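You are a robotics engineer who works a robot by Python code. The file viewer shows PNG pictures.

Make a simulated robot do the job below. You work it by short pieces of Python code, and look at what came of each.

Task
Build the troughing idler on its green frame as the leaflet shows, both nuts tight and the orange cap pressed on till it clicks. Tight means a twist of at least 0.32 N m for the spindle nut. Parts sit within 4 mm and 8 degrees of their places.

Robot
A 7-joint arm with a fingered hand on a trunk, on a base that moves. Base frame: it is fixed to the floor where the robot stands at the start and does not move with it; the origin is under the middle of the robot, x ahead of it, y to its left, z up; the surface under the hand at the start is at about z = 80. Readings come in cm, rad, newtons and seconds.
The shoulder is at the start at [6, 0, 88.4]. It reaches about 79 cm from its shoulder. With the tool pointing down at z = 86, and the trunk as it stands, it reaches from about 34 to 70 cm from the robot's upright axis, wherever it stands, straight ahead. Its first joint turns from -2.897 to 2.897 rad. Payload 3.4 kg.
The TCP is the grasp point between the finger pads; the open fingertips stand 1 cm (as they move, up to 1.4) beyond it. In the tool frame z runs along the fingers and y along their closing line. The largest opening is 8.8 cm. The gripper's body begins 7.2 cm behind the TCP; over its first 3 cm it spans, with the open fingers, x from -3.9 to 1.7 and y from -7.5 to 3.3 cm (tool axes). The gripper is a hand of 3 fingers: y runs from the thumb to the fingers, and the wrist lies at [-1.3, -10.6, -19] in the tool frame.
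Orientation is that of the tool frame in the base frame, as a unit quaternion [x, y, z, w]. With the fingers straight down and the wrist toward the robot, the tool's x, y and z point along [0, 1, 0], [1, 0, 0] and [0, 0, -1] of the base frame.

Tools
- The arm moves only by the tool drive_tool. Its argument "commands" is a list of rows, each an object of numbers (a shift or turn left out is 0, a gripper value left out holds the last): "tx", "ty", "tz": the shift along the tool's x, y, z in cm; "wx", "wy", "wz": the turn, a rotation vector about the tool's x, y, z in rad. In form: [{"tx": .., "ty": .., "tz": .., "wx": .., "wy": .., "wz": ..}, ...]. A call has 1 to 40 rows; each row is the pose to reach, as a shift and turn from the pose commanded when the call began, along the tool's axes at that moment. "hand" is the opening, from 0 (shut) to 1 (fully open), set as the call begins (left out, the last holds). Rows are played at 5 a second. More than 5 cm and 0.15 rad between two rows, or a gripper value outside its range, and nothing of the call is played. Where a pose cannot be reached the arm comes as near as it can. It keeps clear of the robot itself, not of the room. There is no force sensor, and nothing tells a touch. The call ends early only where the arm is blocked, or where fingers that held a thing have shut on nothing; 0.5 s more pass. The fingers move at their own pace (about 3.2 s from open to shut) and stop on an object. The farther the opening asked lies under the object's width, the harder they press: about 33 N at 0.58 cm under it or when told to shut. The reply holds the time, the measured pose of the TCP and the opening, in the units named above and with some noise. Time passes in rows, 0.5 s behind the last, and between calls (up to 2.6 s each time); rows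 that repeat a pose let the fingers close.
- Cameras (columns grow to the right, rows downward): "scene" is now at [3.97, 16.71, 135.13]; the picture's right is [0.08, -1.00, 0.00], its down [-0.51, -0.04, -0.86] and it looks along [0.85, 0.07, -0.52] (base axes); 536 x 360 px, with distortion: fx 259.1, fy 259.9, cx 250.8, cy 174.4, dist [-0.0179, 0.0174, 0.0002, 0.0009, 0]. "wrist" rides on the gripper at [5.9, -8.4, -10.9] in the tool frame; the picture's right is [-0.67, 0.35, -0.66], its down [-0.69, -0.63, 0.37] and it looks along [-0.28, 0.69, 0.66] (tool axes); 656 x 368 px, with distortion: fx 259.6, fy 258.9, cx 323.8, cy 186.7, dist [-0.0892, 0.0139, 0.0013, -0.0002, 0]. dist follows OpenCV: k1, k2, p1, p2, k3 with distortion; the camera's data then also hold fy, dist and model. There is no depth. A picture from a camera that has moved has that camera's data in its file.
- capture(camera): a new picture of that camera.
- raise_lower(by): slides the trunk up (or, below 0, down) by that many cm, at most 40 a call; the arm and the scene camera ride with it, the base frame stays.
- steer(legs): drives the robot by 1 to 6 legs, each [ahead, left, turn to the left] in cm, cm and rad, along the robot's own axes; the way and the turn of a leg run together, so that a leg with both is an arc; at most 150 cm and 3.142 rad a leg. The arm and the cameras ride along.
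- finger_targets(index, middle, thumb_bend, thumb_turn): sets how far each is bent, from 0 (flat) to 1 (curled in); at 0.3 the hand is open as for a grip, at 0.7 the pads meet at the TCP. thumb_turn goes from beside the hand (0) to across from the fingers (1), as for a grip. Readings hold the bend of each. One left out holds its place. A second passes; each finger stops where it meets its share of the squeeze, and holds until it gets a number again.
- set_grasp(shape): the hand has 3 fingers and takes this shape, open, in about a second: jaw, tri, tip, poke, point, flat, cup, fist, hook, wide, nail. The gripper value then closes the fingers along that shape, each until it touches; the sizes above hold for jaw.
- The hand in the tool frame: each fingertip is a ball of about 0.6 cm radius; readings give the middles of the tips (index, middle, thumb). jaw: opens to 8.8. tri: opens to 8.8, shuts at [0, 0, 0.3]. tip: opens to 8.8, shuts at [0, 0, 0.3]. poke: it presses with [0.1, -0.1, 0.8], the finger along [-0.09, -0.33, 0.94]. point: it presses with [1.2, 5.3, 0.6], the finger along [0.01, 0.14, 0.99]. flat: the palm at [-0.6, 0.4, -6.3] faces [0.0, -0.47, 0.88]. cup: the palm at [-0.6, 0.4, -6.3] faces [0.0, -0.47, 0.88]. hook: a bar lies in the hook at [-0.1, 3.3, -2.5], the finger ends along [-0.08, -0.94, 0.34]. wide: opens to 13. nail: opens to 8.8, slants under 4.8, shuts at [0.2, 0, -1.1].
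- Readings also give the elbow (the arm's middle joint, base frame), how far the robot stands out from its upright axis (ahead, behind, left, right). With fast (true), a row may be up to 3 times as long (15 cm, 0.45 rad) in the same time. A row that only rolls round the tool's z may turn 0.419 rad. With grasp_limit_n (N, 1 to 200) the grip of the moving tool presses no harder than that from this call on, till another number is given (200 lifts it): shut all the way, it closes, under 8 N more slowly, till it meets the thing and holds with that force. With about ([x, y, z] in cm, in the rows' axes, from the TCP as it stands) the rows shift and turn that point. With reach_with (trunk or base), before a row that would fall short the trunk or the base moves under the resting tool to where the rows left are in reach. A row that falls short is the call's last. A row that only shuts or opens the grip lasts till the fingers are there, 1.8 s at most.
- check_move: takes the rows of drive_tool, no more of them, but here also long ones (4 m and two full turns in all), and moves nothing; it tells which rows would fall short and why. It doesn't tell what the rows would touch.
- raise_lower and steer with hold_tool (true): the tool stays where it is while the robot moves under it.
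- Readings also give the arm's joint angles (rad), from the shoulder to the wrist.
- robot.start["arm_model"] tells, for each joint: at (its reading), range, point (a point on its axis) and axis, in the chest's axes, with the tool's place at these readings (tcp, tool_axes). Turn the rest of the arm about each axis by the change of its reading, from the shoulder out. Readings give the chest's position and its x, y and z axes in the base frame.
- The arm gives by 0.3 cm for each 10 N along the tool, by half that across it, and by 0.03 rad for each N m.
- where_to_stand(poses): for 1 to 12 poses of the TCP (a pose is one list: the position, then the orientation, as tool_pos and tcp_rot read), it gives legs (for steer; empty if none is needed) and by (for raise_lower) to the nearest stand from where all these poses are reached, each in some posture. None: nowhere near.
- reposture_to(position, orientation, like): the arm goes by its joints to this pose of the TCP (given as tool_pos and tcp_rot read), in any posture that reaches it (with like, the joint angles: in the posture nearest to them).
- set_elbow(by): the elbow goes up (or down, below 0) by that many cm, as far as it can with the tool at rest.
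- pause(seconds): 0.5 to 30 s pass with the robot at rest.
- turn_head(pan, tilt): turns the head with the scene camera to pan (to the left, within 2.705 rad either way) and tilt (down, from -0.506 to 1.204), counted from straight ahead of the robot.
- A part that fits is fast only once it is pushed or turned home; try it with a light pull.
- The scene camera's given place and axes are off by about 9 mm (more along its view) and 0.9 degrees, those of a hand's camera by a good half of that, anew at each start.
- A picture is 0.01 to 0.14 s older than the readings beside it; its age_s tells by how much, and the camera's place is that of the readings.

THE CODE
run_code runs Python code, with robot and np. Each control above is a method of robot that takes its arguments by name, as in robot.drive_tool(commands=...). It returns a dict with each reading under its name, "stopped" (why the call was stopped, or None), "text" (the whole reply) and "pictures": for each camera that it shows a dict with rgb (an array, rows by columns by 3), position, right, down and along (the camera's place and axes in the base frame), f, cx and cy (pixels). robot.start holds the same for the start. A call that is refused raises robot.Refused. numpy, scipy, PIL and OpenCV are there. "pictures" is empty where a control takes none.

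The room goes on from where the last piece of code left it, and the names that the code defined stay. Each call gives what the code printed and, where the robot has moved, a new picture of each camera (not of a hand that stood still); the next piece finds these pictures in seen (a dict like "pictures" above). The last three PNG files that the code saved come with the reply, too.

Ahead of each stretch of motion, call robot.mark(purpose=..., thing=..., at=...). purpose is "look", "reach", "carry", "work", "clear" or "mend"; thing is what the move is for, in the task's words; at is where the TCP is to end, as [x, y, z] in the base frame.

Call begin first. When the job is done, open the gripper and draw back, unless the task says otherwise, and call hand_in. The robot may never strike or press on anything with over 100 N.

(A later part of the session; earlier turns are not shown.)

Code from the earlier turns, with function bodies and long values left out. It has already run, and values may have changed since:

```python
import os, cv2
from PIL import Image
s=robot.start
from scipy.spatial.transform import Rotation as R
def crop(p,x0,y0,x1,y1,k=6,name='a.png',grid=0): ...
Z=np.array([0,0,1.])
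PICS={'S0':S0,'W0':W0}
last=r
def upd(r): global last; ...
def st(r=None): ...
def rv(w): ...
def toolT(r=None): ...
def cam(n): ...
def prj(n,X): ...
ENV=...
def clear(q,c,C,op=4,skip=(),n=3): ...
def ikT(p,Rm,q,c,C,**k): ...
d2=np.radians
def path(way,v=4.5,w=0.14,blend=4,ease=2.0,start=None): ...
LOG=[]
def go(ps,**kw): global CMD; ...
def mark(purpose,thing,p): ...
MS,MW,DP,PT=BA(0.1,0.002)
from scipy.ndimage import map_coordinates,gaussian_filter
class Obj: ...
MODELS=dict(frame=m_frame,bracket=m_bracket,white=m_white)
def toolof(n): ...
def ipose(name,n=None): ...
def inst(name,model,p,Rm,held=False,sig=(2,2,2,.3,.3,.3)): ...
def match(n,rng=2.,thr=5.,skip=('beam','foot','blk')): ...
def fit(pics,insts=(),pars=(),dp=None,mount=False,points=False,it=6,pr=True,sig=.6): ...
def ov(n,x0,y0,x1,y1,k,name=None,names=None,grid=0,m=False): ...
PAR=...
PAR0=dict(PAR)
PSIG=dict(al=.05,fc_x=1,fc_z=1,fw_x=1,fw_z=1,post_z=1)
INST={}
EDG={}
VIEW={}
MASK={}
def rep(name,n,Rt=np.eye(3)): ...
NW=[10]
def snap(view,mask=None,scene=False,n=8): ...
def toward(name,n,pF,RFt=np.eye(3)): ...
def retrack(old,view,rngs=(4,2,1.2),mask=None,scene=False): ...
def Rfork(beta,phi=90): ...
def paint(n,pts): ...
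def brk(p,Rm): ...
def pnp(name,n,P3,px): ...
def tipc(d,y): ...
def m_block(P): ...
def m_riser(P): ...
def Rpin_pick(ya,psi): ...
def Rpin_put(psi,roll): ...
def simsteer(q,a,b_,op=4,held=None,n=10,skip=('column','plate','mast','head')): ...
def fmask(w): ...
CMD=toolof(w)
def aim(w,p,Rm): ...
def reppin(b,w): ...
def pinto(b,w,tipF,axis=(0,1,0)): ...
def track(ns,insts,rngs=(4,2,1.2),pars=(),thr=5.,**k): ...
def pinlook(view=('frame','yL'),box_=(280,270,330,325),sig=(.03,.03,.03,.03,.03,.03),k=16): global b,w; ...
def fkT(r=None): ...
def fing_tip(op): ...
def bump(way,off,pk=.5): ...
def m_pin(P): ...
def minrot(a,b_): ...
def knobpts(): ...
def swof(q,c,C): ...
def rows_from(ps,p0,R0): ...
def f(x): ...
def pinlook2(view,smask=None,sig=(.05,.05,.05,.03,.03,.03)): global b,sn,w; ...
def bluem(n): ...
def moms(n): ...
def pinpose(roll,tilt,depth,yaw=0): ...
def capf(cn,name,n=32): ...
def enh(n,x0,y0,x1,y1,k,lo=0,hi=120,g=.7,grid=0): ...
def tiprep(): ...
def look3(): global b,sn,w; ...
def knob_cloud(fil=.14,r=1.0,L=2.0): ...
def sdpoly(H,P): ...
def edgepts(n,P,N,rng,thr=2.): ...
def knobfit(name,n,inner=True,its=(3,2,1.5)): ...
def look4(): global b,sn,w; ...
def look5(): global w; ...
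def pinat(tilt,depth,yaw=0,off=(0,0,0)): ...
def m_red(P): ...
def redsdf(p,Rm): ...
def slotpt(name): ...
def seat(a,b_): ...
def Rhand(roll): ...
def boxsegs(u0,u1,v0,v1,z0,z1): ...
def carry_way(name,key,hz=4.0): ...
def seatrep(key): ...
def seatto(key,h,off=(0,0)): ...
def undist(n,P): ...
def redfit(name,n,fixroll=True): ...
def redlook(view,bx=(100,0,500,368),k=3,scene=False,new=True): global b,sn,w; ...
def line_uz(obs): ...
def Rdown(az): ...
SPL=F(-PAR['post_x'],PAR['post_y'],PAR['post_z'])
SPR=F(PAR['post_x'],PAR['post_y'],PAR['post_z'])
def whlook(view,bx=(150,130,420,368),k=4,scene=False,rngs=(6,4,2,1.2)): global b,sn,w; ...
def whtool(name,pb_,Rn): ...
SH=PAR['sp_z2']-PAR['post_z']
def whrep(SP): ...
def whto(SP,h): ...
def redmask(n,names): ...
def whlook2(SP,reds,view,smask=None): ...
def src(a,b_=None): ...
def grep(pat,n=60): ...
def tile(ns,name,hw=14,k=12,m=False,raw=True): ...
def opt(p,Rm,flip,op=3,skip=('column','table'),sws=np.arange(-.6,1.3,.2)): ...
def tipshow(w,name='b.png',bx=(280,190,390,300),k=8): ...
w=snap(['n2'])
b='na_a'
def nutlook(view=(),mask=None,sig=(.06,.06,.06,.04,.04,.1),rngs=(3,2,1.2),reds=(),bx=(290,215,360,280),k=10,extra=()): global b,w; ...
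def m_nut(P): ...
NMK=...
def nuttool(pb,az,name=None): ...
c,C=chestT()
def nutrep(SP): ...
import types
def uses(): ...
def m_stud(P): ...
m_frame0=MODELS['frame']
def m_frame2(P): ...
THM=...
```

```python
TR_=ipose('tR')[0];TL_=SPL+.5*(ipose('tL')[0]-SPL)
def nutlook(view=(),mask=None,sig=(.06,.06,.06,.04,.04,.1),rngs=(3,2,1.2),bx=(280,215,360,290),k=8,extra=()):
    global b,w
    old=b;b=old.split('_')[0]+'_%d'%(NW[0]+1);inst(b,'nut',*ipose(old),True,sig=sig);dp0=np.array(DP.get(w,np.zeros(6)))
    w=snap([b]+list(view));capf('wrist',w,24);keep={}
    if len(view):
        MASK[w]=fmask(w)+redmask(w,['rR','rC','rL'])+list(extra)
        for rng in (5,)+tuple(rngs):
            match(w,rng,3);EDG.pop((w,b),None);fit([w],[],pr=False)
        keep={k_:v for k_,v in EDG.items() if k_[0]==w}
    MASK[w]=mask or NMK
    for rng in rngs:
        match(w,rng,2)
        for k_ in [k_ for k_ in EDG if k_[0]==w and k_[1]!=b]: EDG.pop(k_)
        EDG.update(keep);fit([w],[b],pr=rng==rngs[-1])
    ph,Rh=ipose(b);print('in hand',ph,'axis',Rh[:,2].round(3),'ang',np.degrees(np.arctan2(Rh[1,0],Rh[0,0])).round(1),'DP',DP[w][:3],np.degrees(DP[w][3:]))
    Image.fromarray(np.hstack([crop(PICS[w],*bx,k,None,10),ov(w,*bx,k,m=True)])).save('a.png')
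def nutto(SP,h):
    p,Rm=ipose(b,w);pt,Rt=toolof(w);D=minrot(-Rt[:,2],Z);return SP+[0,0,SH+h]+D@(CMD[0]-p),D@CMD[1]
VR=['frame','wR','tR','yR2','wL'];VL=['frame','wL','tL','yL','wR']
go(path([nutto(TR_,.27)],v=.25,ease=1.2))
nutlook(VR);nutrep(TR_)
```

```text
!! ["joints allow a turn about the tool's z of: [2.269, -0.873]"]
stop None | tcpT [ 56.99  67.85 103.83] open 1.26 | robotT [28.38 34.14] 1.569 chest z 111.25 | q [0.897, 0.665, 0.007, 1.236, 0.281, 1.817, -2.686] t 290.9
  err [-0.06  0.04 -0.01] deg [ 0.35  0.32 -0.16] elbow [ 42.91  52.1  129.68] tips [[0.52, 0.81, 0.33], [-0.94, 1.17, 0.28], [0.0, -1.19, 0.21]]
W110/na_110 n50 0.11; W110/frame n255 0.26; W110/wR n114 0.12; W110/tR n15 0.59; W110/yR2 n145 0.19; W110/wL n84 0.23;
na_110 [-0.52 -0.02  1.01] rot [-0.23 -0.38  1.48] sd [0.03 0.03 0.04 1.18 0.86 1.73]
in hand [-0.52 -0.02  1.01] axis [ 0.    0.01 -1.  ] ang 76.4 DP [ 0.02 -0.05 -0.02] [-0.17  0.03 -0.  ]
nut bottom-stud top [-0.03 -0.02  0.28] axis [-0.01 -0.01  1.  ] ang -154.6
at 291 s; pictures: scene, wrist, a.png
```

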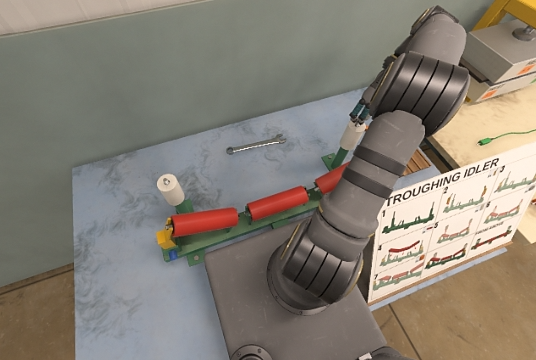

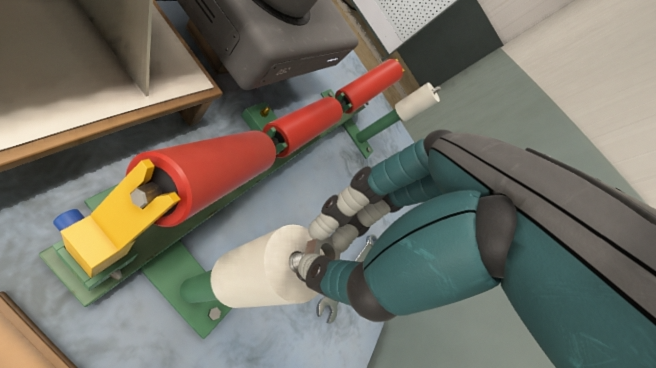

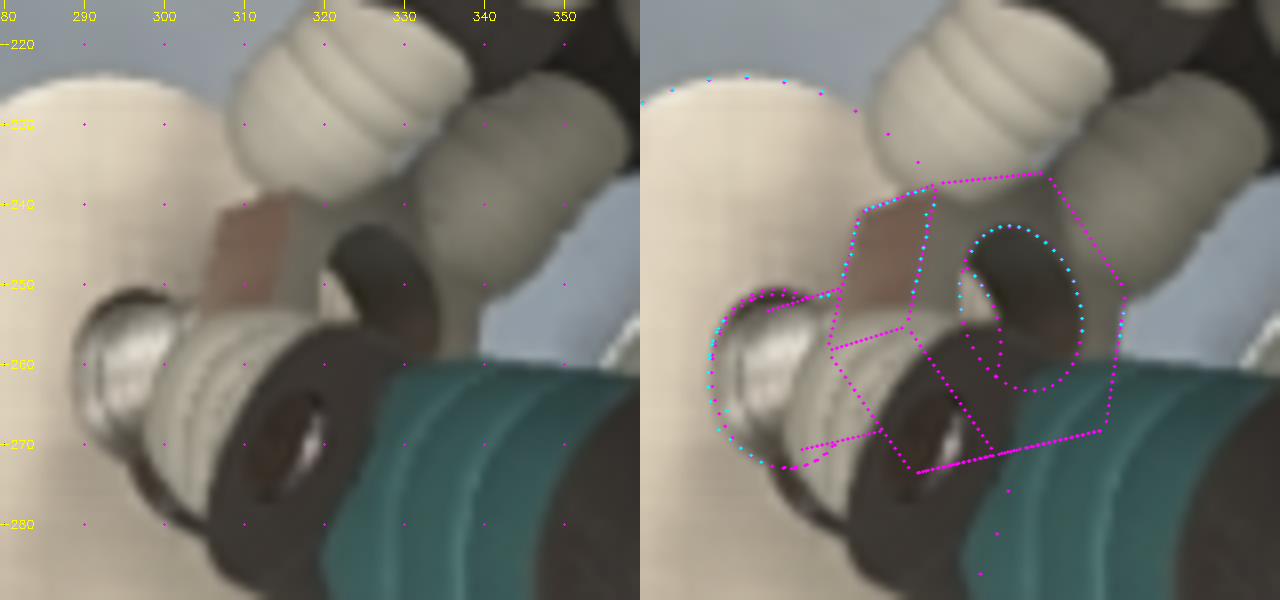

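```python
go([nutto(TR_,h) for h in (.15,.03,-.1,-.22,-.35)])
nutlook(VR);nutrep(TR_)
```

```text
!! ["joints allow a turn about the tool's z of: [2.269, -0.873]"]
stop None | tcpT [ 57.06  67.77 103.25] open 1.26 | robotT [28.38 34.14] 1.569 chest z 111.25 | q [0.897, 0.675, 0.007, 1.239, 0.281, 1.805, -2.688] t 292.1
  err [-0.01 -0.06  0.03] deg [ 0.47  0.32 -0.16] elbow [ 43.53  52.13 129.16] tips [[0.52, 0.81, 0.33], [-0.94, 1.17, 0.28], [0.0, -1.19, 0.21]]
W111/na_111 n41 0.10; W111/frame n262 0.25; W111/wR n111 0.11; W111/tR n18 0.69; W111/yR2 n153 0.18; W111/wL n84 0.22;
na_111 [-0.51 -0.02  1.  ] rot [-0.11  0.71  0.46] sd [0.03 0.04 0.04 1.58 0.92 2.1 ]
in hand [-0.51 -0.02  1.  ] axis [-0.01  0.01 -1.  ] ang 76.9 DP [0.02 0.02 0.02] [-0.22  0.07 -0.08]
nut bottom-stud top [-0.02  0.06 -0.33] axis [-0.01  0.01  1.  ] ang -155.1
at 292 s; pictures: scene, wrist, a.png
```

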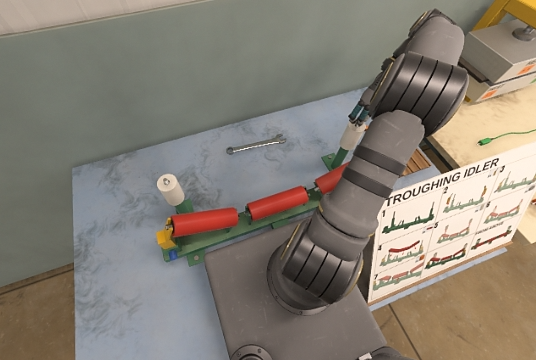

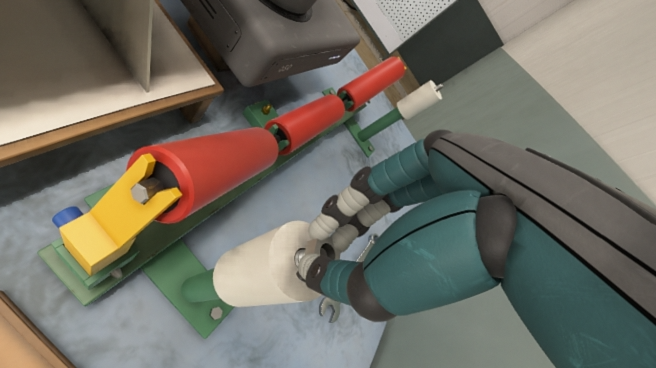

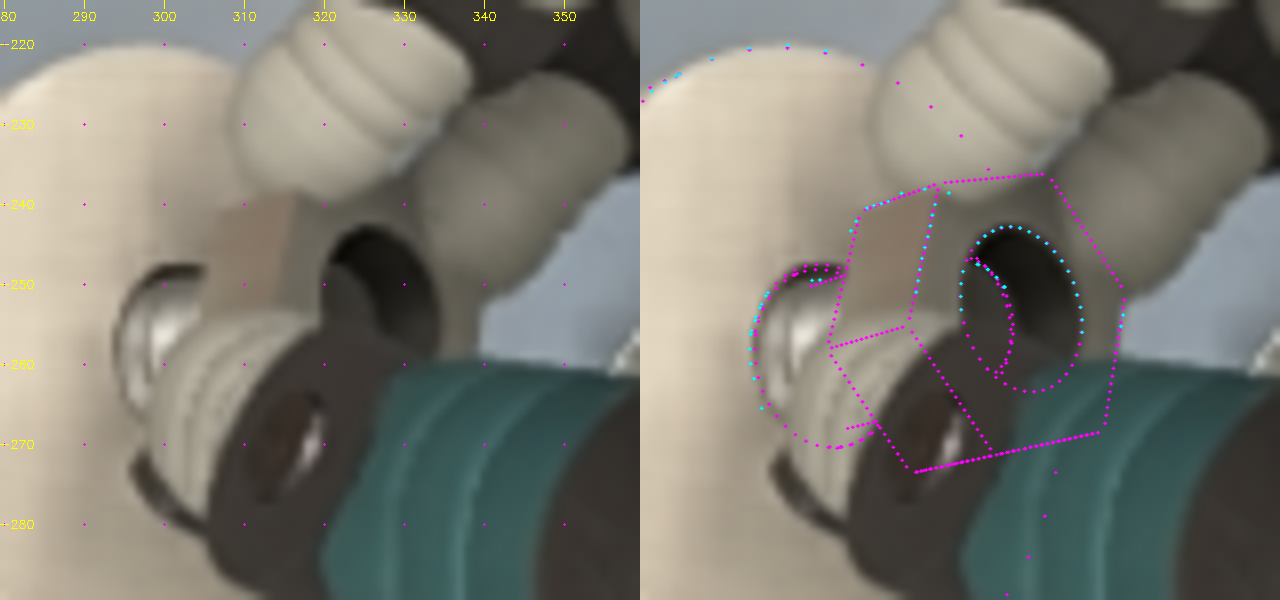

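```python
def down(d,n): go([(CMD[0]+[0,0,-d*(i+1)/n],CMD[1]) for i in range(n)])
down(.4,3)
nutlook(VR);nutrep(TR_)
```

```text
!! ["joints allow a turn about the tool's z of: [2.269, -0.873]"]
stop None | tcpT [ 56.97  67.9  102.69] open 1.23 | robotT [28.38 34.14] 1.569 chest z 111.2 | q [0.895, 0.677, 0.007, 1.251, 0.279, 1.791, -2.69] t 293.6
  err [-0.1   0.07 -0.13] deg [ 0.47  0.32 -0.16] elbow [ 43.53  52.13 129.16] tips [[0.52, 0.81, 0.33], [-0.91, 1.17, 0.32], [0.0, -1.19, 0.21]]
W112/na_112 n28 0.08; W112/frame n265 0.24; W112/wR n111 0.14; W112/tR n5 0.77; W112/yR2 n179 0.22; W112/wL n81 0.27;
na_112 [-0.5  -0.04  1.01] rot [-1.09 -0.4  -0.57] sd [0.03 0.04 0.04 1.97 1.   2.2 ]
in hand [-0.5  -0.04  1.01] axis [-0.   -0.01 -1.  ] ang 76.3 DP [ 0.   -0.02 -0.01] [-0.08  0.09 -0.07]
nut bottom-stud top [-0.03  0.05 -0.81] axis [0. 0. 1.] ang -154.6
at 294 s; pictures: scene, wrist, a.png
```

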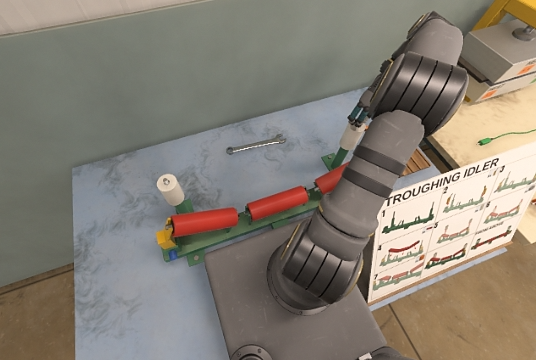

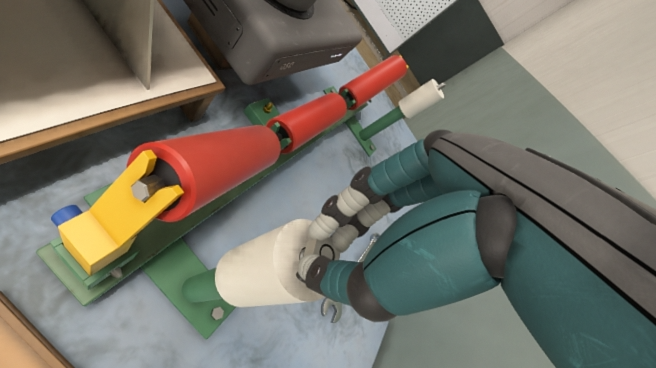

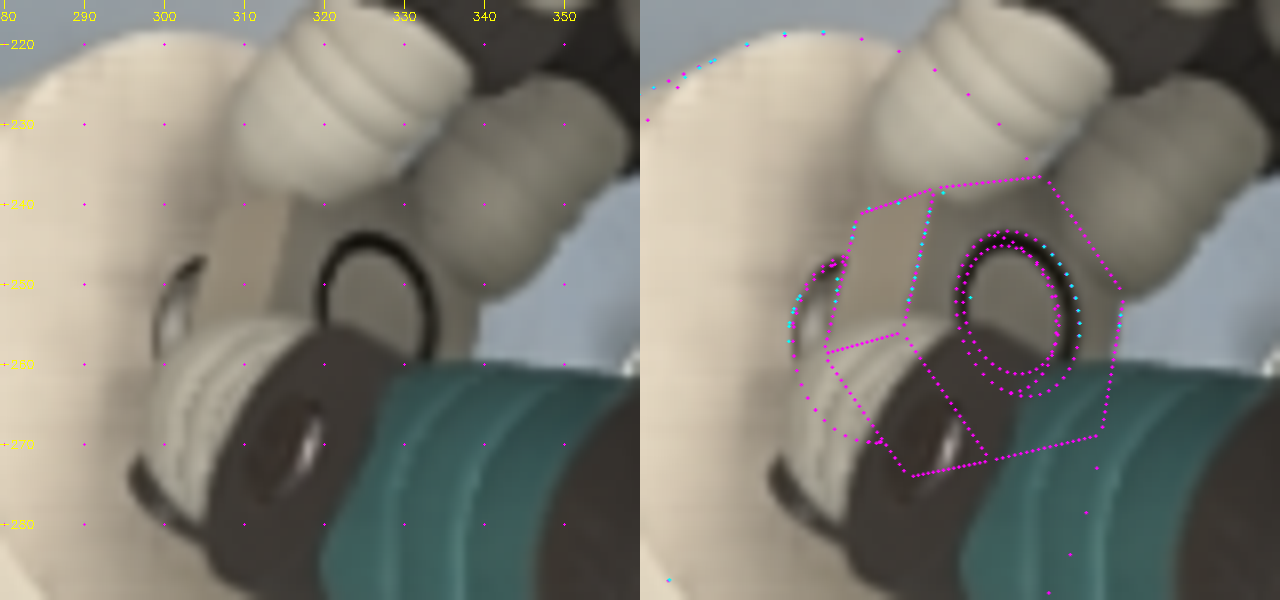

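```python
down(.42,3)
nutlook(VR);nutrep(TR_)
```

```text
!! ["joints allow a turn about the tool's z of: [2.269, -0.873]"]
stop None | tcpT [ 56.95  67.68 102.55] open 1.14 | robotT [28.38 34.14] 1.569 chest z 111.3 | q [0.895, 0.681, 0.009, 1.251, 0.279, 1.785, -2.691] t 294.7
  err [-0.12 -0.15  0.15] deg [ 0.43  0.21 -0.16] elbow [ 43.75  52.14 129.49] tips [[0.38, 0.72, 0.19], [-1.06, 1.13, 0.22], [0.0, -1.19, 0.21]]
W113/na_113 n21 0.14; W113/frame n270 0.21; W113/wR n108 0.14; W113/tR n7 1.14; W113/yR2 n184 0.23; W113/wL n81 0.30;
na_113 [-0.55 -0.04  0.98] rot [0.23 2.61 0.73] sd [0.03 0.04 0.05 1.89 1.25 2.52]
in hand [-0.55 -0.04  0.98] axis [-0.05 -0.   -1.  ] ang 77.1 DP [ 0.01  0.01 -0.02] [-0.17  0.15 -0.08]
nut bottom-stud top [-0.07  0.07 -0.97] axis [-0.01  0.05  1.  ] ang -155.3
at 295 s; pictures: scene, wrist, a.png
```

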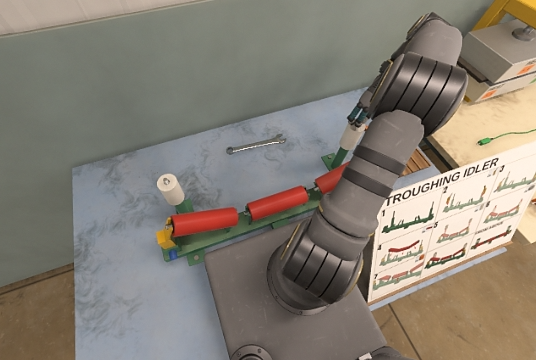

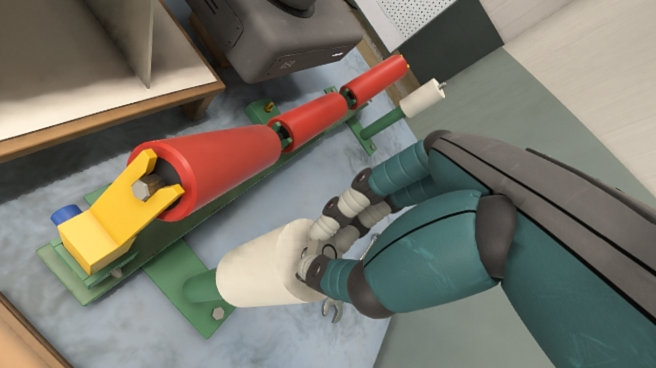

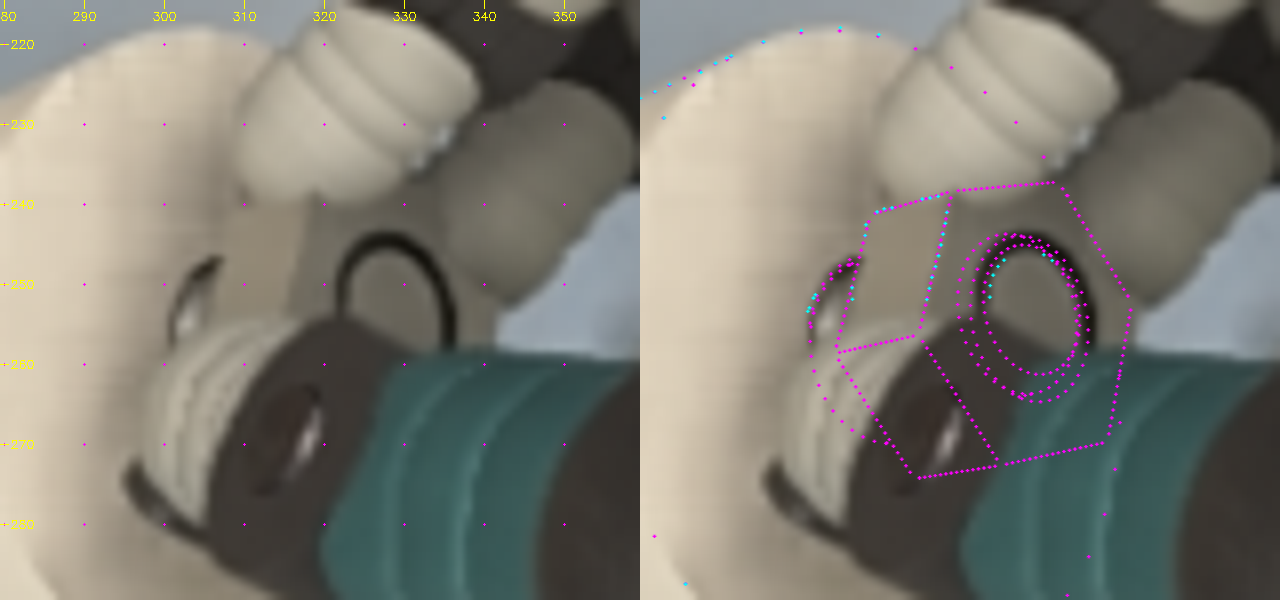

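```python
def azof(Rm=None):
    Rm=CMD[1] if Rm is None else Rm;return np.degrees(np.arctan2(Rm[1,1],Rm[0,1]))
def twist(angs,dzs,ab,sh=(0,0),**kw):
    "angs: clockwise rad from now; dzs: down; ab: pivot in tool frame; sh: world shift of the pivot at the end"
    global CMD
    p0,R0=CMD;ab=np.array(ab,float);n=len(angs);dzs=np.broadcast_to(dzs,n);t_=R0.T@np.array([sh[0],sh[1],0.])
    rows=[dict(tx=float(t_[0]*(i+1)/n),ty=float(t_[1]*(i+1)/n),tz=float(z_),wz=float(a_)) for i,(a_,z_) in enumerate(zip(angs,dzs))]
    r=upd(robot.drive_tool(commands=rows,about=[float(a_) for a_ in ab],**kw))
    R1=R0@rv([0,0,angs[-1]]);CMD=(p0+R0@(ab+[t_[0],t_[1],dzs[-1]])-R1@ab,R1);LOG.append((CMD,{k:v for k,v in r.items() if k!='pictures'}))
    extra=[l for l in r['text'].split('\n') if l.split(':')[0] not in s]
    if extra:print('!!',extra)
    if r['stopped']: print('STOPPED',r['stopped']);CMD=toolT()
    p,Rm=toolT();st();print('  az %.1f err'%azof(),p-CMD[0],'deg',np.degrees(R.from_matrix(Rm@CMD[1].T).as_rotvec()),'sw %.2f'%swof(np.array(last['joint angles']),c,C)[0],'tips',r['fingertips'])
AB=np.array([-.52,-.03,.55]);print(CMD[0]+CMD[1]@AB-TR_,CMD[1][:,2].round(4))
a_=d2(110)*np.array([.05,.15,.28,.42,.56,.70,.84,.95,1]);Re=CMD[1]@rv([0,0,a_[-1]])
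mark('work','first spindle nut',CMD[0]+CMD[1]@AB-Re@AB)
twist(a_,-.1,AB)
nutlook(VR,sig=(.1,.1,.1,.02,.02,.2));nutrep(TR_)
```

```text
[-0.01  0.1   8.9 ] [ 0.01 -0.   -1.  ]
!! ["joints allow a turn about the tool's z of: [0.349, -2.793]"]
stop None | tcpT [ 56.43  68.49 102.63] open 1.22 | robotT [28.38 34.14] 1.569 chest z 111.35 | q [0.819, 0.082, -0.187, 2.124, 0.862, 0.667, -1.487] t 297.0
  az 82.0 err [-0.05  0.05  0.14] deg [ 0.35  0.13 -0.42] sw 0.02 tips [[0.38, 0.72, 0.19], [-1.06, 1.13, 0.22], [-0.03, -1.27, 0.19]]
W114/na_114 n28 0.26; W114/frame n55 0.45; W114/wR n114 0.13; W114/tR n6 1.26;
na_114 [-0.64 -0.07  0.96] rot [-0.04  0.39 -0.79] sd [0.04 0.06 0.07 1.09 0.86 2.63]
in hand [-0.64 -0.07  0.96] axis [-0.06 -0.   -1.  ] ang 76.3 DP [-0.08 -0.04 -0.11] [-0.14 -0.09  0.  ]
nut bottom-stud top [ 0.03  0.09 -1.02] axis [ 0.05 -0.01  1.  ] ang 95.4
at 297 s; pictures: scene, wrist, a.png
```

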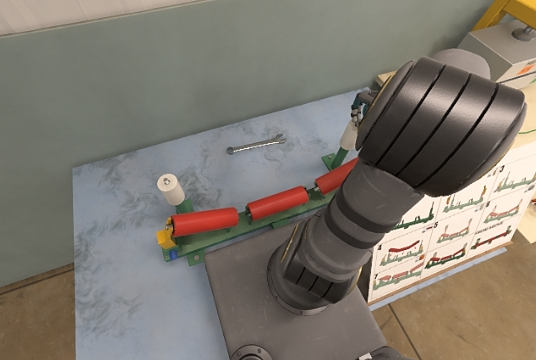

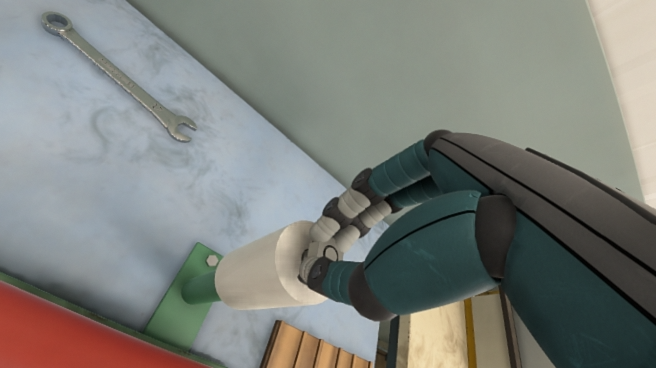

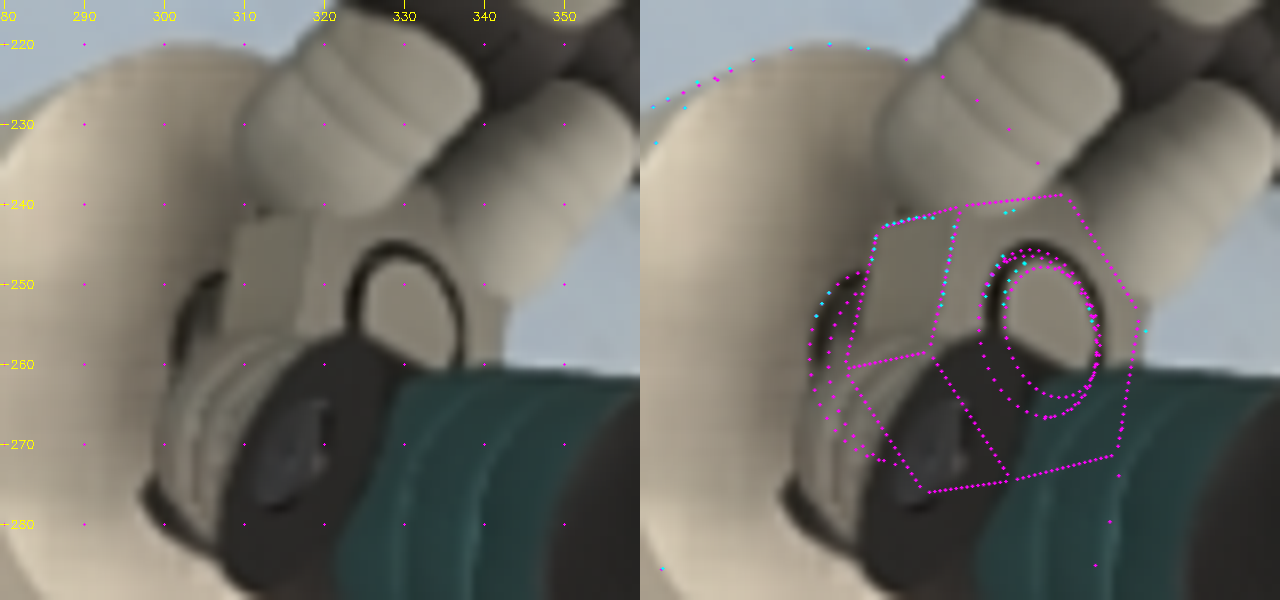

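```python
w114=w
r=robot.check_move(commands=[dict(wz=float(a)) for a in d2(np.arange(5,195,5))]);print(r['text'])
from scipy.optimize import least_squares
def poledge(n,X,N3,sign,rng,thr=3):
    "edges across 3D points X along 3D direction N3; sign=+1: gets brighter along N3, 0: any"
    im=PICS[n].get('fl',PICS[n]['rgb']).astype(float);x=prj(n,X);nr=N3(x);ts=np.arange(-rng-.6,rng+.61,.1);Q=x[:,None]+nr[:,None]*ts[None,:,None]
    v_=np.stack([map_coordinates(im[...,k],[Q[...,1],Q[...,0]],order=3) for k in range(3)],-1);dv=v_[:,10:]-v_[:,:-10];g=sign*dv.mean(-1) if sign else np.sqrt((dv**2).mean(-1))
    j=g.argmax(1);ok=(j>0)&(j<g.shape[1]-1)&(g.max(1)>thr);return x+nr*ts[5:-5][j][:,None],nr,ok
def ringpts(cen,r_,k=48): a=np.arange(k)*2*np.pi/k;return cen+r_*np.c_[np.cos(a),np.sin(a),0*a]
def ringnr(x):
    t=np.roll(x,-1,0)-np.roll(x,1,0);nr=np.c_[t[:,1],-t[:,0]];nr/=np.linalg.norm(nr,axis=1)[:,None];return nr*np.sign(((x-x.mean(0))*nr).sum(1))[:,None]
def ringfit(n,cen,r_,sign,keep,rngs=(2.5,1.5,1)):
    cen=np.array(cen,float)
    for rng in rngs:
        y,nr,ok=poledge(n,ringpts(cen,r_),ringnr,sign,rng,6);ok&=keep(y)
        f=lambda d:((prj(n,ringpts(cen+[d[0],d[1],0],r_))-y)*nr).sum(1)[ok];o=least_squares(f,[0,0],loss='cauchy',f_scale=.3,x_scale=.1);cen[:2]+=o.x
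    return cen,np.median(np.abs(o.fun)),ok.sum()
for n in('W112','W113','W114'):
    kp=lambda y:y[:,1]<252.5+.6*(y[:,0]-322).clip(0,8)
    c1=ringfit(n,TR_+[0,0,9.6],.39,-1,kp);c2=ringfit(n,c1[0],.535,1,kp);d=cam(n)[0]-c1[0];k_=d[:2]/d[2]
    print(n,c1[0]-TR_,c1[1:],c2[0]-TR_,c2[1:],'stud above nut top',round((c2[0]-c1[0])[:2]@k_/(k_@k_),3))
Image.fromarray(np.hstack([crop(PICS[n],314,238,344,266,15,None,5) for n in('W112','W113','W114')])).save('a.png')
```

```text
every row is in reach
fingertips at the last pose, as now bent (base frame): [[87.4, 12.4, 102.3], [86.3, 13.5, 102.3], [88.9, 13.9, 102.3]]
W112 [-0.02  0.03  9.6 ] (np.float64(0.004191777117764489), np.int64(27)) [-0.01  0.06  9.6 ] (np.float64(0.09491841637525991), np.int64(26)) stud above nut top -0.007
W113 [-0.    0.02  9.6 ] (np.float64(0.08462463409400467), np.int64(28)) [0.01 0.05 9.6 ] (np.float64(0.10107607818401897), np.int64(25)) stud above nut top -0.001
W114 [-0.06  0.04  9.6 ] (np.float64(0.08705371095917243), np.int64(26)) [-0.05  0.01  9.6 ] (np.float64(0.10298933062902034), np.int64(24)) stud above nut top 0.02
at 297 s; pictures: scene, wrist, a.png
```

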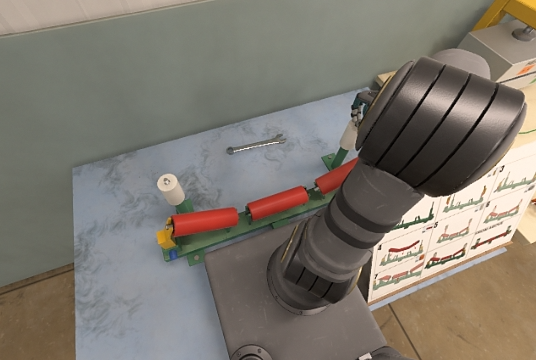

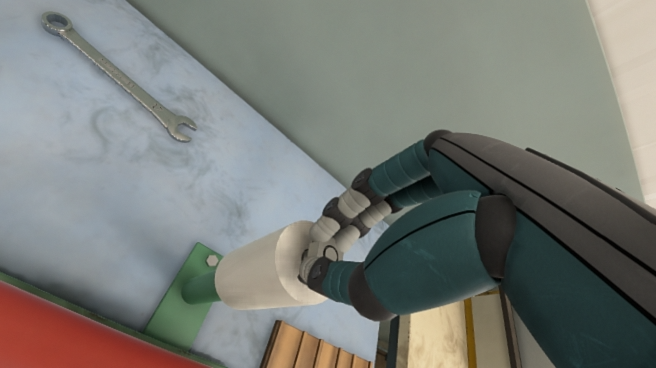

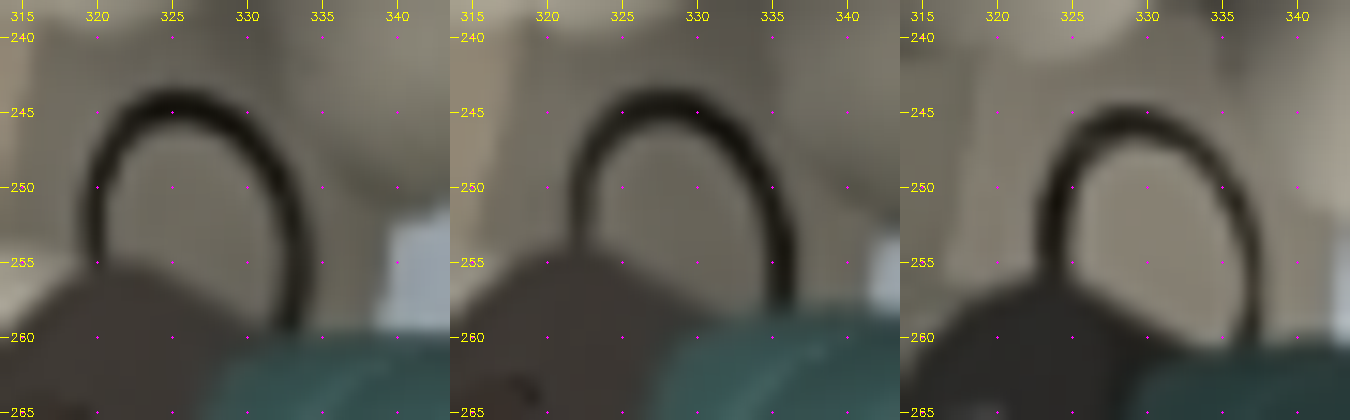

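```python
def sched(total,ab,vmax=.38,dqmax=.4,acc=.13):
    "angle schedule, slower where the joints run fast"
    q=np.array(last['joint angles']);p0,R0=CMD;sg=np.sign(total);A=np.linspace(0,abs(total),max(int(abs(total)/.04),4));rate=[];cl=(99,);em=0
    for a in A:
        R1=R0@rv([0,0,sg*a]);q2,e=ikT(p0+R0@ab-R1@ab,R1,q,c,C);rate.append(np.abs(q2-q).max()/A[1]);q=q2;em=max(em,e)
        cl=min(cl,clear(q,c,C,1.5,('column','spR','wR','spL','wL'),1)[0])
    rate[0]=rate[1];v=np.minimum(vmax,dqmax/np.array(rate));v[0]=v[-1]=acc*.7
    for i in range(1,len(v)): v[i]=min(v[i],np.sqrt(v[i-1]**2+2*acc*A[1]))
    for i in range(len(v)-2,-1,-1): v[i]=min(v[i],np.sqrt(v[i+1]**2+2*acc*A[1]))
    t=np.r_[0,np.cumsum(A[1]*2/(v[1:]+v[:-1]))];n=int(np.ceil(t[-1]));print('rows',n,'end q',q,'e %.2f'%em,cl,'sw %.2f'%swof(q,c,C)[0]);assert em<.1 and cl[0]>2
    return sg*np.interp(np.linspace(0,t[-1],n+1)[1:],t,A)
def studlook(TS,view,prot=0.):
    global w
    w=snap(view);capf('wrist',w,24);MASK[w]=fmask(w)+redmask(w,['rR','rC','rL'])+[cv2.convexHull(prj(w,np.r_[ringpts(TS+[0,0,8],1.15),ringpts(TS+[0,0,9.7],1.15)]).astype(np.int32))[:,0].tolist()]
    track([w],[],(5,3,2,1.2),thr=3);pt,Rt=toolof(w);print(w,'stud top in tool',Rt.T@(TS+[0,0,9.6]-pt),'DP',DP[w][:3],np.degrees(DP[w][3:]),'az %.2f'%azof(Rt))
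    Image.fromarray(np.hstack([crop(PICS[w],285,215,365,290,8,None,10),ov(w,285,215,365,290,8)])).save('a.png')
sh_=(TR_+[.02,.02,0]-CMD[0]-CMD[1]@AB)[:2];print(sh_)
a_=sched(d2(187),AB)
twist(a_,.04*a_/a_[-1],AB,sh_)
studlook(TR_,VR)
```

```text
[ 0.03 -0.08]
rows 15 end q [ 0.7   0.66  0.06  1.28 -0.28  1.8   2.78] e 0.00 (5.8, 'leaf', 'upper') sw -0.04
!! ["joints allow a turn about the tool's z of: [0.698, -2.269]"]
stop None | tcpT [ 57.41  68.12 102.5 ] open 1.1 | robotT [28.38 34.14] 1.569 chest z 111.23 | q [0.677, 0.661, 0.012, 1.285, -0.251, 1.789, 2.759] t 301.1
  az -105.0 err [-0.1   0.02  0.04] deg [0.3  0.23 0.02] sw -0.01 tips [[0.55, 0.85, 0.26], [-0.95, 1.19, 0.31], [0.0, -1.17, 0.15]]
W115/frame n216 0.20; W115/wR n104 0.29; W115/yR2 n160 0.20; W115/wL n31 0.32;
W115 stud top in tool [-0.51  0.01 -0.05] DP [ 0.09  0.07 -0.03] [-0.21 -0.05  0.03] az -105.09
at 301 s; pictures: scene, wrist, a.png
```

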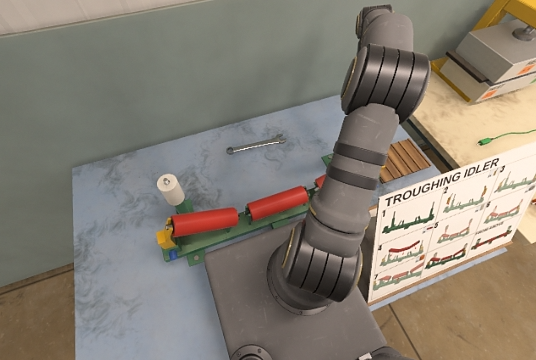

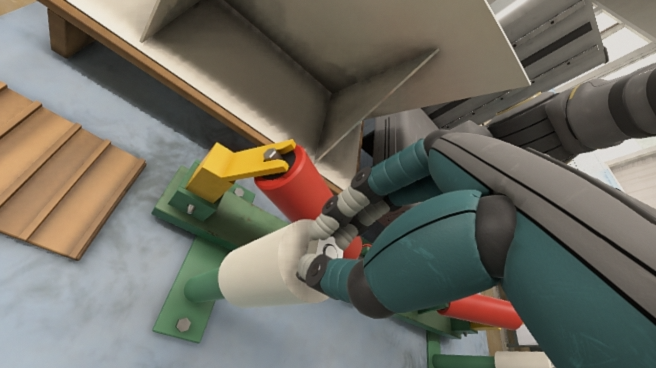

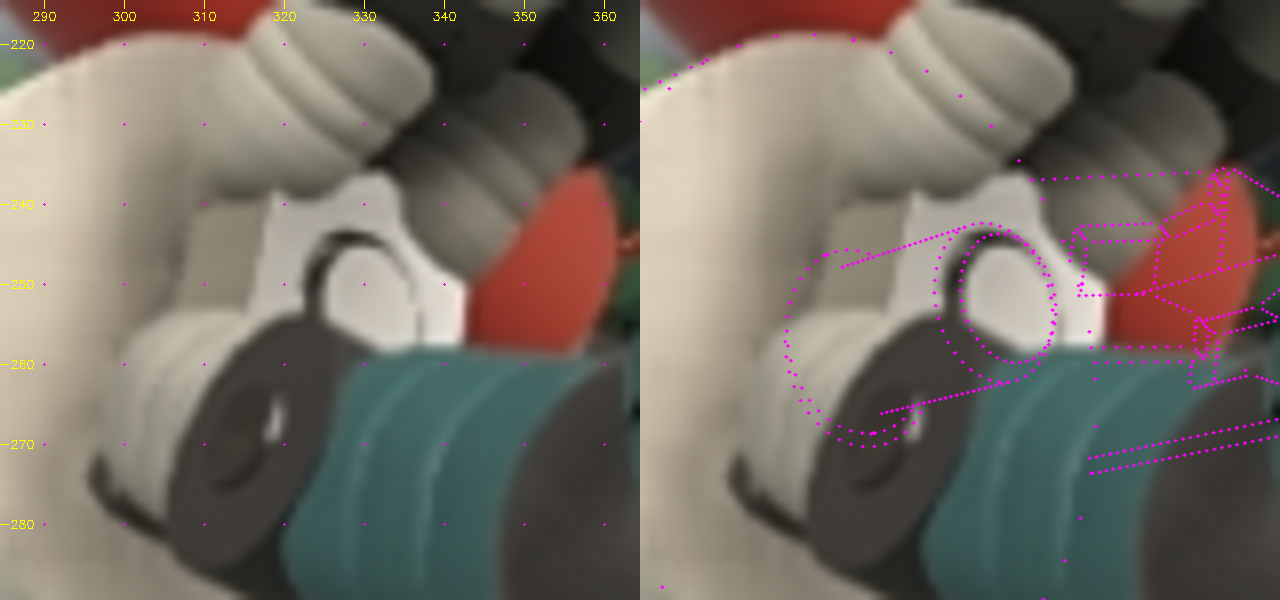

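```python
def rewind(deg=300,op=.34,sh=(0,0),dz=0.):
    a_=sched(-d2(deg),AB,vmax=.41,dqmax=.45,acc=.15);twist(np.r_[0,0,a_],np.r_[0,0,dz*a_/a_[-1]],AB,sh,hand=op)
def stroke(deg=300,F_=12,sh=(0,0),wait=4,dz=None):
    a_=sched(d2(deg),AB);dz=.15*deg/360 if dz is None else dz;twist(np.r_[np.zeros(wait),a_],np.r_[np.zeros(wait),dz*a_/a_[-1]],AB,sh,hand=0,grasp_limit_n=F_)
def nutfit(name,TS,view,h,ang,mask=None):
    "nut on the spindle: height and turn only"
    inst(name,'nut',TS+[0,0,h],rv([0,0,d2(ang)]),False,sig=(.02,.02,.15,.01,.01,.3));keep={k_:v for k_,v in EDG.items() if k_[0]==w and k_[1]!=name};VIEW[w]=list(view)+[name];m0=MASK[w];MASK[w]=mask or fmask(w)
    for rng in(3,2,1.2,1):
        match(w,rng,2);e_=EDG.get((w,name))
        for k_ in [k_ for k_ in EDG if k_[0]==w]: EDG.pop(k_)
        EDG.update(keep)
        if e_ is not None: ok=e_[3]=='hex';EDG[(w,name)]=tuple(a[ok] for a in e_)
        fit([w],[name],pr=False)
    MASK[w]=m0;p,Rm=ipose(name);an=np.degrees(np.arctan2(Rm[1,0],Rm[0,0]));print(name,'n',len(EDG[(w,name)][0]),'pos',p-TS,'ang %.1f'%(an%60),'rel. hand %.1f'%((azof(toolof(w)[1])+90-an)%60))
    Image.fromarray(np.hstack([crop(PICS[w],285,215,365,290,8,None,10),ov(w,285,215,365,290,8,names=[name]+[k_ for k_ in view if k_[0]=='t'],m=True)])).save('a.png');return (p-TS)[2],an
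rewind()
studlook(TR_,VR);hN,aN=nutfit('nR',TR_,VR,8.68,azof()+90-16)
```

```text
rows 18 end q [ 0.83  0.69 -0.08  1.24  0.29  1.81 -2.76] e 0.00 (5.0, 'leaf', 'upper') sw 0.05
Traceback (most recent call last):
  File "code228", line 16, in <module>
    rewind()
    ~~~~~~^^
  File "code228", line 2, in rewind
    a_=sched(-d2(deg),AB,vmax=.41,dqmax=.45,acc=.15);twist(np.r_[0,0,a_],np.r_[0,0,dz*a_/a_[-1]],AB,sh,hand=op)
                                                     ~~~~~^^^^^^^^^^^^^^^^^^^^^^^^^^^^^^^^^^^^^^^^^^^^^^^^^^^^^
  File "code225", line 8, in twist
    r=upd(robot.drive_tool(commands=rows,about=[float(a_) for a_ in ab],**kw))
          ~~~~~~~~~~~~~~~~^^^^^^^^^^^^^^^^^^^^^^^^^^^^^^^^^^^^^^^^^^^^^^^^^^^
Refused: row 5 steps farther than a row can; nothing moved
at 301 s; pictures: scene, wrist
```

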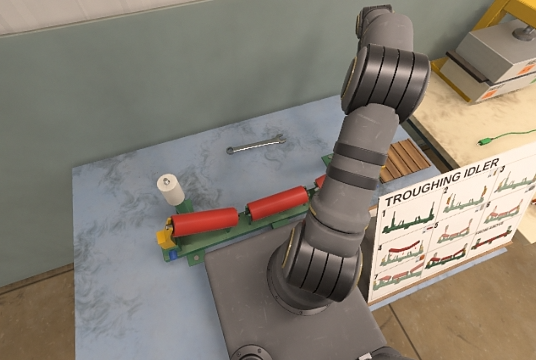

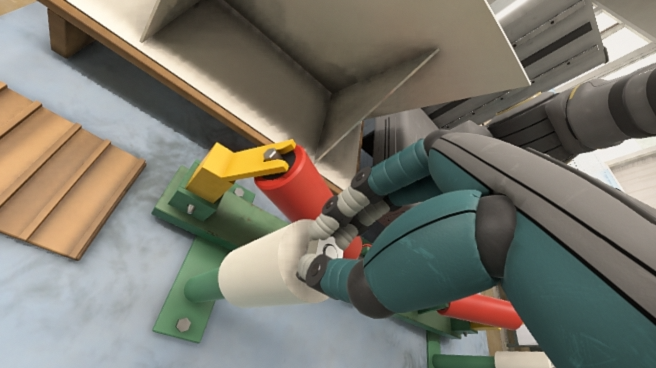

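```python
def rewind(deg=300,op=.34,sh=(0,0),dz=0.):
    a_=sched(-d2(deg),AB,vmax=.37,dqmax=.45,acc=.15);twist(np.r_[0,0,a_],np.r_[0,0,dz*a_/a_[-1]],AB,sh,hand=op)
def stroke(deg=300,F_=12,sh=(0,0),wait=4,dz=None,vmax=.36):
    a_=sched(d2(deg),AB,vmax=vmax);dz=.15*deg/360 if dz is None else dz;twist(np.r_[np.zeros(wait),a_],np.r_[np.zeros(wait),dz*a_/a_[-1]],AB,sh,hand=0,grasp_limit_n=F_)
rewind()
studlook(TR_,VR);hN,aN=nutfit('nR',TR_,VR,8.68,azof()+90-16)
```

```text
rows 19 end q [ 0.83  0.69 -0.08  1.24  0.29  1.81 -2.76] e 0.00 (5.0, 'leaf', 'upper') sw 0.05
!! ["joints allow a turn about the tool's z of: [2.443, -0.873]"]
stop None | tcpT [ 57.13  67.83 102.39] open 2.86 | robotT [28.38 34.14] 1.569 chest z 111.26 | q [0.88, 0.698, -0.002, 1.232, 0.258, 1.803, -2.737] t 307.1
  az -165.0 err [ 0.    0.07 -0.07] deg [0.33 0.25 0.02] sw 0.00 tips [[0.5, 2.0, 0.27], [-0.81, 2.18, 0.26], [0.01, -2.11, 0.31]]
W116/frame n281 0.26; W116/wR n96 0.10; W116/yR2 n189 0.23; W116/wL n78 0.19;
W116 stud top in tool [-0.47  0.04 -0.2 ] DP [ 0.   -0.04 -0.01] [-0.07 -0.02 -0.1 ] az -165.01
nR n 63 pos [0.01 0.03 8.7 ] ang 29.8 rel. hand 15.2
at 307 s; pictures: scene, wrist, a.png
```

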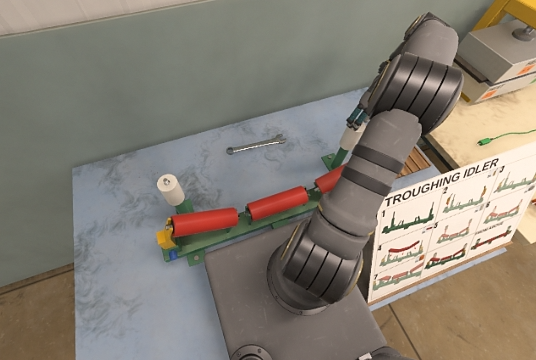

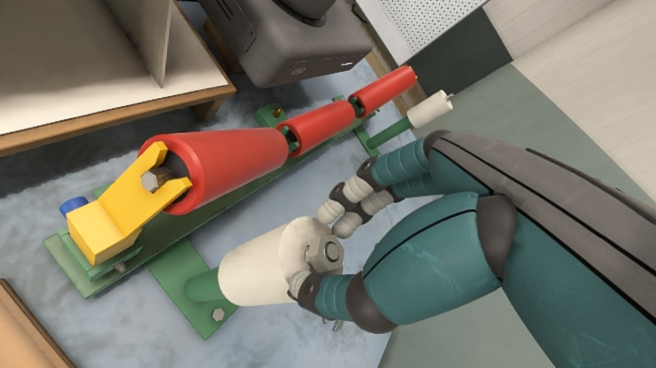

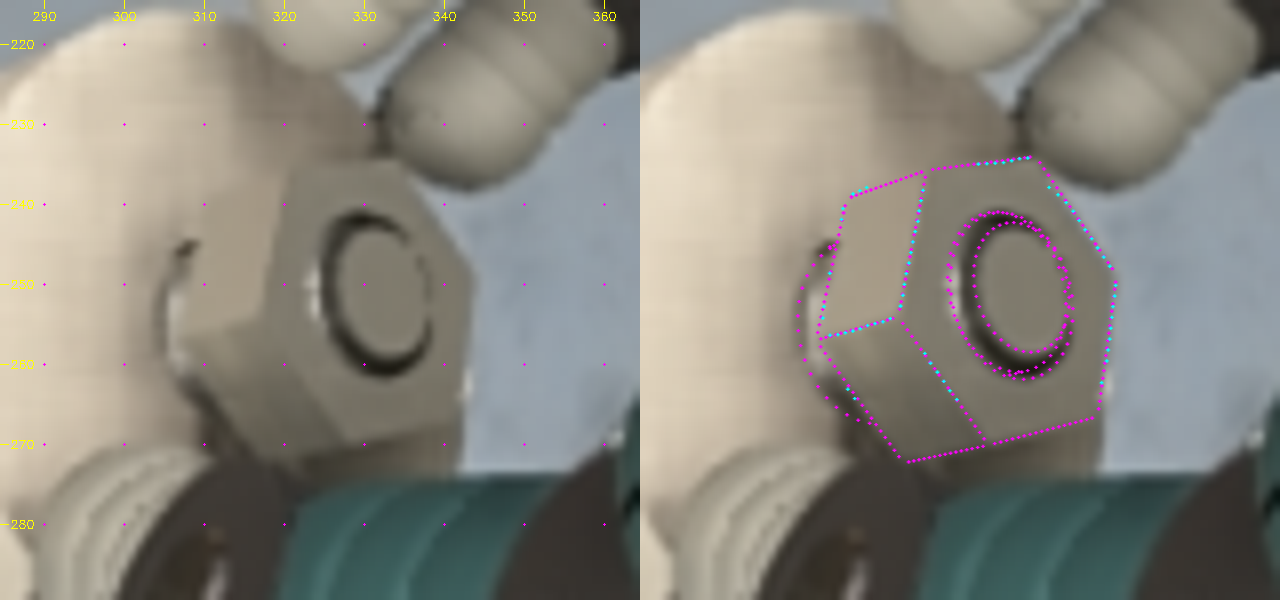

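```python
stroke(dz=.09)
studlook(TR_,VR);hN,aN=nutfit('nR',TR_,VR,8.57,azof()+90-16,NMK)
```

```text
rows 20 end q [ 0.72  0.66  0.08  1.29 -0.29  1.8   2.79] e 0.00 (4.9, 'leaf', 'upper') sw -0.05
!! ["joints allow a turn about the tool's z of: [0.698, -2.269]"]
stop None | tcpT [ 57.46  68.11 102.25] open 0.79 | robotT [28.39 34.14] 1.569 chest z 111.19 | q [0.681, 0.663, 0.021, 1.288, -0.26, 1.785, 2.773] t 313.4
  az -105.0 err [-0.05  0.01 -0.12] deg [ 0.14 -0.04 -0.39] sw -0.01 tips [[0.48, 0.76, 0.18], [-1.08, 1.22, 0.26], [0.13, -1.06, 0.3]]
W117/frame n226 0.20; W117/wR n101 0.25; W117/yR2 n165 0.22; W117/wL n28 0.27;
W117 stud top in tool [-0.56  0.04 -0.27] DP [-0.04  0.15 -0.09] [-0.19 -0.01  0.16] az -105.23
nR n 14 pos [-0.    0.    8.63] ang 25.2 rel. hand 19.5
at 313 s; pictures: scene, wrist, a.png
```

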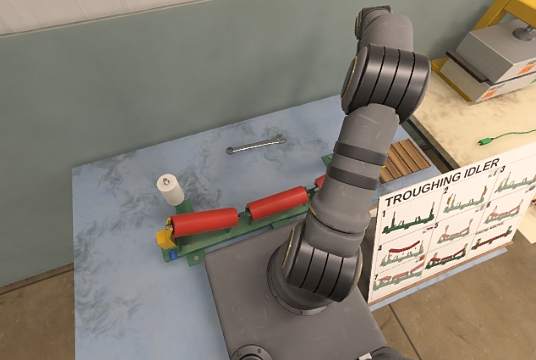

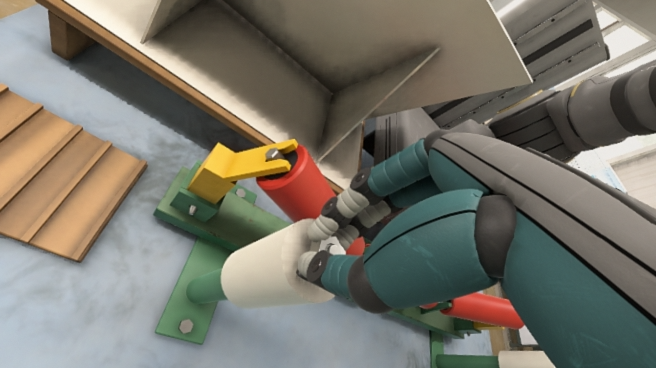

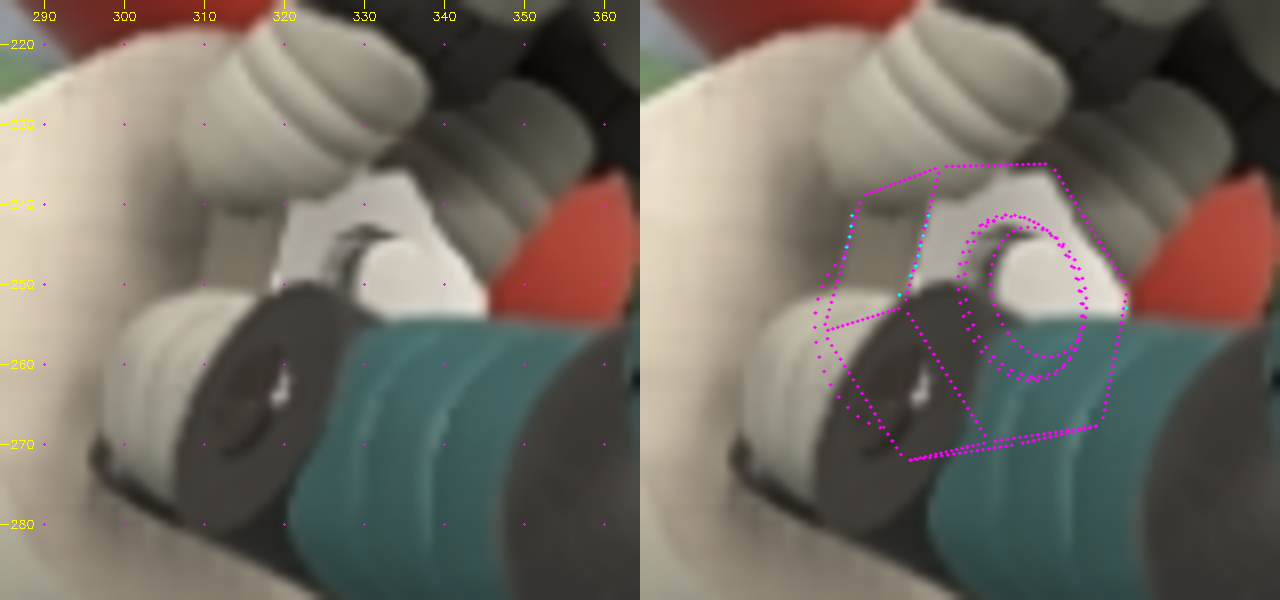

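```python
AB=np.array([-.3,-.0,.55])
def shto(TS,off=(.01,.0)): return (TS+[off[0],off[1],0]-CMD[0]-CMD[1]@AB)[:2]
rewind(sh=shto(TR_))
studlook(TR_,VR);hN,aN=nutfit('nR',TR_,VR,8.57,azof()+90-18)
```

```text
rows 19 end q [ 0.85  0.7  -0.05  1.23  0.27  1.81 -2.75] e 0.01 (4.9, 'leaf', 'upper') sw 0.03
!! ["joints allow a turn about the tool's z of: [2.443, -0.873]"]
stop None | tcpT [ 57.    67.96 102.2 ] open 2.95 | robotT [28.38 34.14] 1.569 chest z 111.2 | q [0.848, 0.696, -0.047, 1.237, 0.281, 1.799, -2.751] t 319.2
  az -165.0 err [-0.09  0.   -0.17] deg [ 0.4   0.11 -0.08] sw 0.03 tips [[0.53, 2.11, 0.43], [-0.91, 2.1, 0.44], [0.03, -2.11, 0.23]]
W118/frame n288 0.28; W118/wR n95 0.16; W118/yR2 n194 0.23; W118/wL n79 0.18;
W118 stud top in tool [-0.36  0.02 -0.29] DP [-0.02 -0.12 -0.  ] [-0.27  0.12 -0.05] az -165.08
nR n 42 pos [0.01 0.02 8.57] ang 27.4 rel. hand 17.5
at 319 s; pictures: scene, wrist, a.png
```

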